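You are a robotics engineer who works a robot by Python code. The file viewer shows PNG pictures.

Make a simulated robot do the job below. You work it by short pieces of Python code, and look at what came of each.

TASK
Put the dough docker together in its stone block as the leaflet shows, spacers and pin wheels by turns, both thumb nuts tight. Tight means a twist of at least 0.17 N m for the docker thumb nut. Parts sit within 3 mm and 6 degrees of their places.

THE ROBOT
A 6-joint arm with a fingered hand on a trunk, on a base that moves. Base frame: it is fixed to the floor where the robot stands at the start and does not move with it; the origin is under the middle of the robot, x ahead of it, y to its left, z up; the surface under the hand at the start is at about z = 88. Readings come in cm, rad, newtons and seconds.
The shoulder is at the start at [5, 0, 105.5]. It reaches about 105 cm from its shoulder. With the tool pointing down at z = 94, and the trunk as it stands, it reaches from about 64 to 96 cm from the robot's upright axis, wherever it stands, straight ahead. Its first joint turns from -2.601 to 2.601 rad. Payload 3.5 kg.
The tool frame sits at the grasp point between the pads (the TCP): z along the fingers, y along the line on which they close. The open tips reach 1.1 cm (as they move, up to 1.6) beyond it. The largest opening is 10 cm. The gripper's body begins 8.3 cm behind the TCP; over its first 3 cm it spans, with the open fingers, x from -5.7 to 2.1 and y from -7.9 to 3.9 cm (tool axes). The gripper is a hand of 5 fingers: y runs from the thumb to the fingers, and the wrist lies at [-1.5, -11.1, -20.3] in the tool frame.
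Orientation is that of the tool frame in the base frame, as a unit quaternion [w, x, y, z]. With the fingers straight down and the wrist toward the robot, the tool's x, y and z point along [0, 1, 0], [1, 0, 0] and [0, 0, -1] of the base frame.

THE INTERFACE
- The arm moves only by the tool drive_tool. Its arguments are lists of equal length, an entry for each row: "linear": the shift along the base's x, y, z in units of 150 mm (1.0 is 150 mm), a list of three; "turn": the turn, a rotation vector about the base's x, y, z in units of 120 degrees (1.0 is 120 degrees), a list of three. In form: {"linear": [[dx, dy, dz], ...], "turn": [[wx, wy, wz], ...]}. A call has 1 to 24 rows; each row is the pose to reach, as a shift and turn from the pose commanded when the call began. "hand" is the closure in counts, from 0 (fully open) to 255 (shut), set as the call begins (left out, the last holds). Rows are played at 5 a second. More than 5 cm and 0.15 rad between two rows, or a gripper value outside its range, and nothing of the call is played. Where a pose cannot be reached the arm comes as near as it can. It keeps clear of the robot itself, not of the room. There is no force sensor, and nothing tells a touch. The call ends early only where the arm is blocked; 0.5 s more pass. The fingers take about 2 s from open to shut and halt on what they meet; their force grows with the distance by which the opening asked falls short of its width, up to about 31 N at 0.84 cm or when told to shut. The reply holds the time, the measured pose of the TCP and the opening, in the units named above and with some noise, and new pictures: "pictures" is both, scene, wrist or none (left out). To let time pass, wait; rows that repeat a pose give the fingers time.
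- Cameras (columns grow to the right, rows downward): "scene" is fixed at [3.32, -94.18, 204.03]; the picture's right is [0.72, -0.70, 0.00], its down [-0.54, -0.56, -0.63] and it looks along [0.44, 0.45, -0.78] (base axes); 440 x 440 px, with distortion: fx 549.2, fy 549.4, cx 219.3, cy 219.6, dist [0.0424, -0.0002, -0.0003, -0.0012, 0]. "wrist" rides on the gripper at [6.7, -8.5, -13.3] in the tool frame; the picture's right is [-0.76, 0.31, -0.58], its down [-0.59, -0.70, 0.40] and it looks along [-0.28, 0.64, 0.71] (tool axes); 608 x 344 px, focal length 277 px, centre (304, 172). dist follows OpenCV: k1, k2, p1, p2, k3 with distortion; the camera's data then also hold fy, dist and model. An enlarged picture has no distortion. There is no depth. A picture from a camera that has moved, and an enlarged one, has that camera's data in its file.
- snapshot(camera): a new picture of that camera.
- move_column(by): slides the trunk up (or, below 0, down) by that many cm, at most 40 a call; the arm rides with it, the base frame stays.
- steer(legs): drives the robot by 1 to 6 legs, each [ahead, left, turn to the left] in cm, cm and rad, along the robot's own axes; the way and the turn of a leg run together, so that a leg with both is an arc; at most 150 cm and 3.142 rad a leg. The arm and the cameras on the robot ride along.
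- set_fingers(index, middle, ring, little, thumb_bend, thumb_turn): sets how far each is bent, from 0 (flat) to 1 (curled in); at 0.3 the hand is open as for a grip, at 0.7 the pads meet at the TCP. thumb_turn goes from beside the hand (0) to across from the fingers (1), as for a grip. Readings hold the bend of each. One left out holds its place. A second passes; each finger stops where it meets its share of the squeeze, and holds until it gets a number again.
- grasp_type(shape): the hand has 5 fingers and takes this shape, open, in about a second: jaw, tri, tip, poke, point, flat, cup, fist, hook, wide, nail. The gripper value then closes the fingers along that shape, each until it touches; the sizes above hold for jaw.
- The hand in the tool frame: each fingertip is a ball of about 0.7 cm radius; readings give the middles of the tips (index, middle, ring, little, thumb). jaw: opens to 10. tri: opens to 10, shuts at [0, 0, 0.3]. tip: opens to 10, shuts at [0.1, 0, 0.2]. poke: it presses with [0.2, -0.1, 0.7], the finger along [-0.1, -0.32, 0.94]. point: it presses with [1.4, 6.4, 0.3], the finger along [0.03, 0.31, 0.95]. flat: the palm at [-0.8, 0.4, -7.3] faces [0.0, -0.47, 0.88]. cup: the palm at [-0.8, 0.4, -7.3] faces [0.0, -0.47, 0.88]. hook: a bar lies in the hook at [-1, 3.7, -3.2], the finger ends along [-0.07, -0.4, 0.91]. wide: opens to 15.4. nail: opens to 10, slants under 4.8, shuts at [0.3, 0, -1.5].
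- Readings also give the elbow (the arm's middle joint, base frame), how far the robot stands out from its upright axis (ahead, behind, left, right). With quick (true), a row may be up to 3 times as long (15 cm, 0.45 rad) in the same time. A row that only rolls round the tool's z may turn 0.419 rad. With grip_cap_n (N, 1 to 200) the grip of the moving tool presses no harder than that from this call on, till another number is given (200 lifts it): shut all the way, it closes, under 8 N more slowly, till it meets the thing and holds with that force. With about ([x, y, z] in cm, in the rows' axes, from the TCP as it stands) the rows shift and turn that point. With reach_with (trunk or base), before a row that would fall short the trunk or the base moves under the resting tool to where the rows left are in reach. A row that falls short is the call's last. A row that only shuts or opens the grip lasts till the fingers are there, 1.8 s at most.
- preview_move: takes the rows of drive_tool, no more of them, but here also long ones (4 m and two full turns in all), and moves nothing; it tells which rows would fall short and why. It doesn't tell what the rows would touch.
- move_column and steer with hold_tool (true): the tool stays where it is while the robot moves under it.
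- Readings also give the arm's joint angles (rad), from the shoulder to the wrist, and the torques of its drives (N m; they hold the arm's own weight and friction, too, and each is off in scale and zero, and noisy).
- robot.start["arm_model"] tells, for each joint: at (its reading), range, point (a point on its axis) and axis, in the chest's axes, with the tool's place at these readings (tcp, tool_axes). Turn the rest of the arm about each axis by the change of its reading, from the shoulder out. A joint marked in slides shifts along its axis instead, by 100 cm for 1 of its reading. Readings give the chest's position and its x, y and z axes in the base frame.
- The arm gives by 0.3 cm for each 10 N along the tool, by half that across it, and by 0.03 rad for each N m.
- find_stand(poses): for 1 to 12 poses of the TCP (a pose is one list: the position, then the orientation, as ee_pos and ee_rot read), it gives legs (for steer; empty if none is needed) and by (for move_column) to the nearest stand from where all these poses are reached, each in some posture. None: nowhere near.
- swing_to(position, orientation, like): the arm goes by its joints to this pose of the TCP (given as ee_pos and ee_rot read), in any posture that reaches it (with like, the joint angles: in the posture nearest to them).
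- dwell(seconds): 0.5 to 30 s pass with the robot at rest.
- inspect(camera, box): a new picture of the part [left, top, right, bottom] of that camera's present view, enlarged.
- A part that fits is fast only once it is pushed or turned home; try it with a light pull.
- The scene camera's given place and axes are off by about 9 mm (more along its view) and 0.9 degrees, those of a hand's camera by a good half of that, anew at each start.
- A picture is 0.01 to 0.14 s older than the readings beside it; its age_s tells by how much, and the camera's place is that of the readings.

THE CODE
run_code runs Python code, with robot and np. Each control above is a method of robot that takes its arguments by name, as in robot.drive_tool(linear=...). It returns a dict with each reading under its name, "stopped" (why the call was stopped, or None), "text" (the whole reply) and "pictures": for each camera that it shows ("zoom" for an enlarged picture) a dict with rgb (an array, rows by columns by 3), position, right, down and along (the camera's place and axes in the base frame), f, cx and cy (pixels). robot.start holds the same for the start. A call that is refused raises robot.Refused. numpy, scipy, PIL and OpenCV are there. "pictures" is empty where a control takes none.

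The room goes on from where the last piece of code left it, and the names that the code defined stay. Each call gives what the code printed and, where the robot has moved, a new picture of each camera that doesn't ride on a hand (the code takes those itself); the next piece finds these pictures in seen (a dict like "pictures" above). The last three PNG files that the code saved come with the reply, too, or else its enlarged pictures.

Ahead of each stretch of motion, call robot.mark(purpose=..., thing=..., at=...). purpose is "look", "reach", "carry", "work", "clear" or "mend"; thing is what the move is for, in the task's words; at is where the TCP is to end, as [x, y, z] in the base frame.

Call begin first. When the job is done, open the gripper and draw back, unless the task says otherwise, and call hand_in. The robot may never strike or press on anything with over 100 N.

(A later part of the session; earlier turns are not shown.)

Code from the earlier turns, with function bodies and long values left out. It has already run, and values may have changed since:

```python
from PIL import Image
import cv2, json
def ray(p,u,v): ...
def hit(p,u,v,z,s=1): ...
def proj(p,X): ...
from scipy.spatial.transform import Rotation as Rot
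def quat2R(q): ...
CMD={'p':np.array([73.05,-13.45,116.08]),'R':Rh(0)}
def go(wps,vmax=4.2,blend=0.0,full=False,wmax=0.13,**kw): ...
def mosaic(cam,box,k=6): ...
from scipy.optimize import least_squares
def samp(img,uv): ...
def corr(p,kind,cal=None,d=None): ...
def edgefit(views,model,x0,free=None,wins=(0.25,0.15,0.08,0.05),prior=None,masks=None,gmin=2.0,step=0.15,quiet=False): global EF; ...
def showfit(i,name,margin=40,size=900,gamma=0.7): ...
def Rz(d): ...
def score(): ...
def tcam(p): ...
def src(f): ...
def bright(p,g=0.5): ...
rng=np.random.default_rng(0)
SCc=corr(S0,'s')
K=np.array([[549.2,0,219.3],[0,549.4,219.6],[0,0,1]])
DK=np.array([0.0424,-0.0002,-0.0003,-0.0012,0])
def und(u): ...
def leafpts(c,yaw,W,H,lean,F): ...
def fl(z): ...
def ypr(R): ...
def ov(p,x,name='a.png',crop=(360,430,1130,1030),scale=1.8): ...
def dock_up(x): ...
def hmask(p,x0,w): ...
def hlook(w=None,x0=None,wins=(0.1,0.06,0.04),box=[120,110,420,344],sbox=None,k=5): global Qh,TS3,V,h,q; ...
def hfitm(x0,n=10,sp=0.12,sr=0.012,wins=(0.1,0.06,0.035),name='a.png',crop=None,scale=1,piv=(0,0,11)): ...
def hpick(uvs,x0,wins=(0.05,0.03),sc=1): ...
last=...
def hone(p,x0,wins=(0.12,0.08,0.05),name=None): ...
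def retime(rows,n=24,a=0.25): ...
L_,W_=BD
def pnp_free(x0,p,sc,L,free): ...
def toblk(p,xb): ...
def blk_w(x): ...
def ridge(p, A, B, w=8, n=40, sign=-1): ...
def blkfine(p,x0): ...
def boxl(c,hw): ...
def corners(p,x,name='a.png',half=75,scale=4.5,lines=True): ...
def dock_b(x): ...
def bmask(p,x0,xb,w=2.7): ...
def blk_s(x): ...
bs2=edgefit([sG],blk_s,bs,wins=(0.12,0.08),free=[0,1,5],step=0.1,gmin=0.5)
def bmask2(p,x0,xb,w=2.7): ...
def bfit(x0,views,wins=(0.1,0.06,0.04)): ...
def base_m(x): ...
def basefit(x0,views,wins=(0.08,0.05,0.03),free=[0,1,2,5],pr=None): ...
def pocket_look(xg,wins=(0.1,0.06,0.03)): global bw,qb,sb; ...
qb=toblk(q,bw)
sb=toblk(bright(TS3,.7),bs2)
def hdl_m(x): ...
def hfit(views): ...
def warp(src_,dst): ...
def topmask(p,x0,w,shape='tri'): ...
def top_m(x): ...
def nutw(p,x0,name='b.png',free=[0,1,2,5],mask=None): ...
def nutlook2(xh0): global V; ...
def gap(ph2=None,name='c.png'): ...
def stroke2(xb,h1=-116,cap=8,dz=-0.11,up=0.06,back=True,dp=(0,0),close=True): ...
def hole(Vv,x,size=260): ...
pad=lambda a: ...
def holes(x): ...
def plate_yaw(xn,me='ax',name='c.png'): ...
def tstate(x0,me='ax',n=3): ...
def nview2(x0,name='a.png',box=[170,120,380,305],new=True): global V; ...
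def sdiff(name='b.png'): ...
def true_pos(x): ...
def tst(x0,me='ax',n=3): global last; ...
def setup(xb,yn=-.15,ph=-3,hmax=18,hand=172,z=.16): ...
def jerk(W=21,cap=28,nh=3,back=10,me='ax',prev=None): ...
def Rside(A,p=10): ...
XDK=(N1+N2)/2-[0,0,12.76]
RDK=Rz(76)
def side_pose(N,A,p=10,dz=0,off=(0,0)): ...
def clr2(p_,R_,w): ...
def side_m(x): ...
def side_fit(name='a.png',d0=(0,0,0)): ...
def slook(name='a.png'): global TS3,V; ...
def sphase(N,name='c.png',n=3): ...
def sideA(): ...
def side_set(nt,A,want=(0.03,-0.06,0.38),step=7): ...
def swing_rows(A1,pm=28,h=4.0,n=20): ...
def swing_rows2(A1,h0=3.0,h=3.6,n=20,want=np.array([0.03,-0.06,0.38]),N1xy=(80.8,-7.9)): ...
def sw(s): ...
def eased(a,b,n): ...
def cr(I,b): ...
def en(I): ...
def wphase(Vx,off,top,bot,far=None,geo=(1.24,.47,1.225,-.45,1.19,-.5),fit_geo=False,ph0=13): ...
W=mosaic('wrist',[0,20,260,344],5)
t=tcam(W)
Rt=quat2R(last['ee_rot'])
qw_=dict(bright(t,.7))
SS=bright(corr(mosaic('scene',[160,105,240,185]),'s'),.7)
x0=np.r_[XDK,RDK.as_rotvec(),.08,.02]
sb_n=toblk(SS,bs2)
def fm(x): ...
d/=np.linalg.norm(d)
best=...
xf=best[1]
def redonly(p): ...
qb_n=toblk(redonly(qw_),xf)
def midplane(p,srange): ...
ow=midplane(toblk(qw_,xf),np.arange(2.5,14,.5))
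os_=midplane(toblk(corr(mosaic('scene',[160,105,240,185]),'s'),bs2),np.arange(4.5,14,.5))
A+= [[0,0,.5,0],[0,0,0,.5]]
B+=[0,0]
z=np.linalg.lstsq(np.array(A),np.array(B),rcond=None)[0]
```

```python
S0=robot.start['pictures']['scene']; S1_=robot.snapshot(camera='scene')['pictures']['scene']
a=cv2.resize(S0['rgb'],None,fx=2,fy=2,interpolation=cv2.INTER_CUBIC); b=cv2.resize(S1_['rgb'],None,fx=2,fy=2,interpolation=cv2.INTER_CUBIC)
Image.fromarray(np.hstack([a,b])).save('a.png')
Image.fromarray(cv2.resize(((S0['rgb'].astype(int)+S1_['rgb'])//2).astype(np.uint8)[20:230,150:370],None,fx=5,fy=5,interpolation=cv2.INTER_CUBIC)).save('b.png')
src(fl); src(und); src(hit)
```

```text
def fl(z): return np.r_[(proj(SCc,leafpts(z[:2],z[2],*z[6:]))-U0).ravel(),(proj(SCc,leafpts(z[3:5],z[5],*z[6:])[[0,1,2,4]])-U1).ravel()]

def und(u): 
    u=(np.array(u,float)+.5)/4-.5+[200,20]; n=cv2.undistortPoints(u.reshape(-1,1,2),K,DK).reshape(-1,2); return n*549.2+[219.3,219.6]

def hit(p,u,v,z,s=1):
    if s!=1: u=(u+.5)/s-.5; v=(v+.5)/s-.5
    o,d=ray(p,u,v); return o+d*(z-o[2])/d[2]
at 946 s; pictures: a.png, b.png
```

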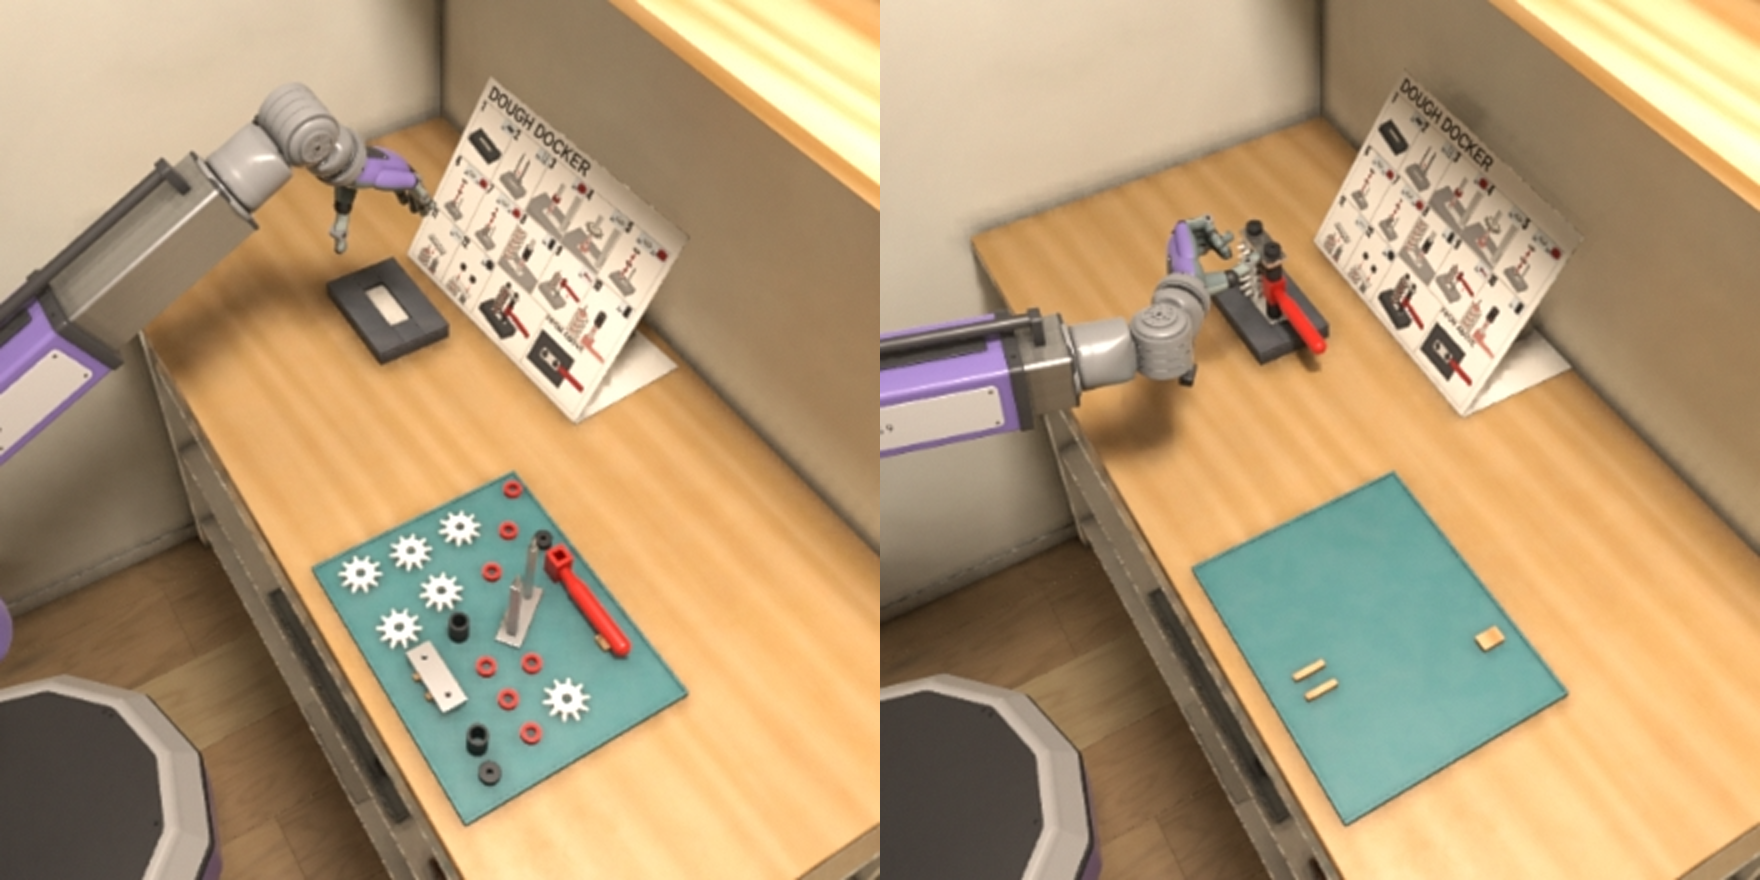

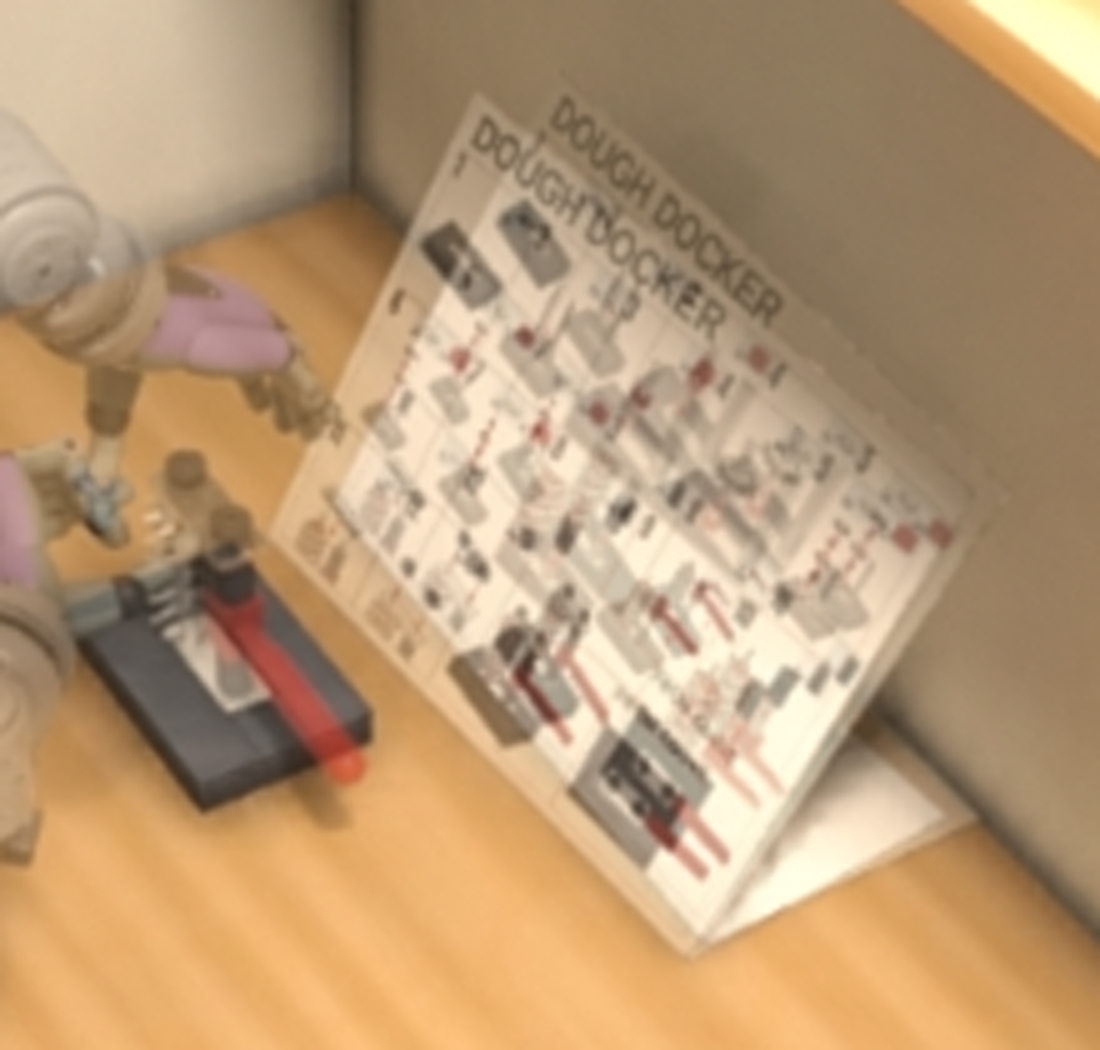

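```python
def und1(u): n=cv2.undistortPoints(np.array(u,float).reshape(-1,1,2),K,DK).reshape(-1,2); return n*549.2+[219.3,219.6]
def up(I): return cv2.resize(cv2.cvtColor(I,cv2.COLOR_RGB2GRAY),None,fx=3,fy=3,interpolation=cv2.INTER_CUBIC)
sf=cv2.SIFT_create(); mk0=np.zeros((1320,1320),np.uint8); mk0[100:640,600:1060]=255
k0,d0_=sf.detectAndCompute(up(S0['rgb']),mk0); k1,d1_=sf.detectAndCompute(up(S1_['rgb']),mk0)
m=[a for a,b in cv2.BFMatcher().knnMatch(d0_,d1_,k=2) if a.distance<.75*b.distance]
A=und1([(np.array(k0[a.queryIdx].pt)+.5)/3-.5 for a in m]); B=und1([(np.array(k1[a.trainIdx].pt)+.5)/3-.5 for a in m])
H,inl=cv2.findHomography(A,B,cv2.RANSAC,.7); A,B=A[inl.ravel()>0],B[inl.ravel()>0]; print(len(A))
z=least_squares(fl,np.r_[95,-15,np.pi/2,98,-15,np.pi/2,42,27,.3,14]).x; P0=leafpts(z[:2],z[2],*z[6:]); print(z.round(2)); print(P0.round(1))
nrm=np.cross(P0[0]-P0[3],P0[2]-P0[3]); X=[]
for u in A:
    o,d=ray(SCc,*u); X.append(o+d*((P0[3]-o)@nrm)/(d@nrm))
X=np.array(X); c=np.r_[z[:2],88.2]
mv=lambda y,P:Rz(y[2]).apply(P-c)+c+[y[0],y[1],0]
s_=least_squares(lambda y:(proj(SCc,mv(y,X))-B).ravel(),[3,0,0]); print('shift, turn',s_.x.round(2),'rms px',np.sqrt((s_.fun**2).mean()).round(2))
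pts=np.vstack([P0,P0[:4].mean(0),(P0[4]+P0[3])/2]); print(np.linalg.norm(mv(s_.x,pts)-pts,axis=1).round(1),'(top L, top R, foot R, foot L, rear R, card centre, foot centre)')
```

```text
286
[ 89.32 -18.22   1.39  92.76 -18.28   1.29  41.9   30.25   0.52  18.89]
[[107.8  -0.3 114.5]
 [100.3 -41.5 114.5]
 [ 85.6 -38.8  88.2]
 [ 93.1   2.4  88.2]
 [104.2 -42.2  88.2]]
shift, turn [ 3.44 -0.28 -4.92] rms px 0.23
[5.3 1.8 1.7 5.2 2.  3.4 3.4] (top L, top R, foot R, foot L, rear R, card centre, foot centre)
at 946 s; pictures: none, as the robot has not moved
```

```python
pe=CMD['p']+[-0.5,-1,5]
robot.mark(purpose='clear',thing='dough docker',at=[float(v) for v in pe])
r=go([(pe,None,1.5)],hand=0)
TS3=corr(mosaic('scene',[165,95,238,168]),'s')
sphase(np.array([80.8,-7.9,103.84]),'d.png',3); sphase(np.array([82.2,-2.7,103.84]),'d.png',3)
S=mosaic('scene',[150,95,250,195]); Image.fromarray(bright(S,.75)['rgb']).resize((900,900),Image.BICUBIC).save('b.png')
print(last['gripper_width'],last['ee_pos'])
```

```text
t 946.9 pos [71.01, -13.15, 117.04] err [ 0.01 -0.15  0.04] rot(deg) [ 0.08 -0.1  -0.07] w 9.93 stopped None
scene phase [1.4 0.3 1.2] xy [80.99 -7.77] 45
scene phase [17.1 18.7 18.7] xy [82.22 -2.65] 148
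9.93 [71.01, -13.15, 117.04]
at 947 s; pictures: scene, d.png, b.png
```

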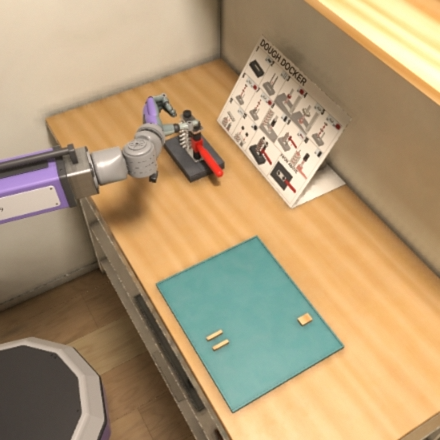

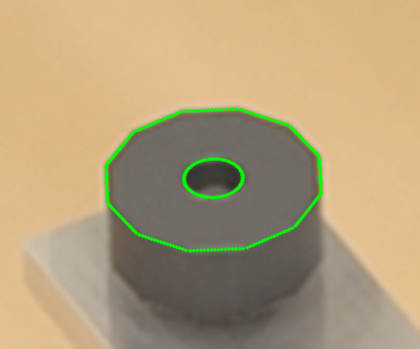

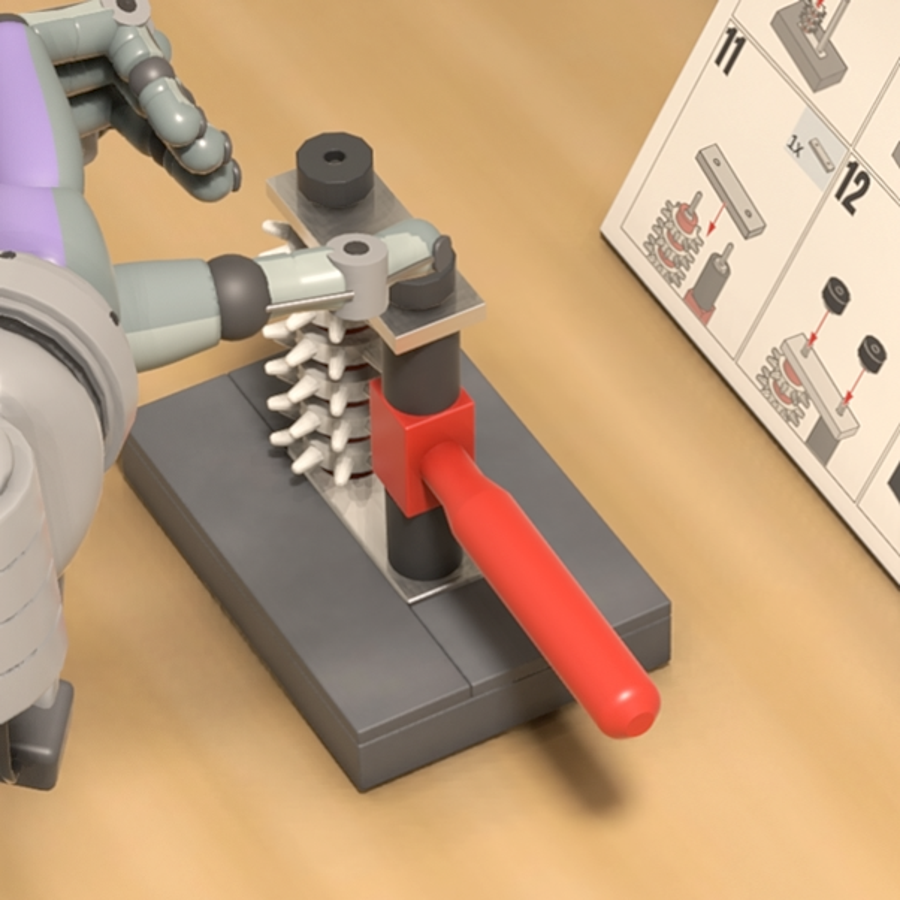

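Request:
hand_in()

```text
Handed in.
```

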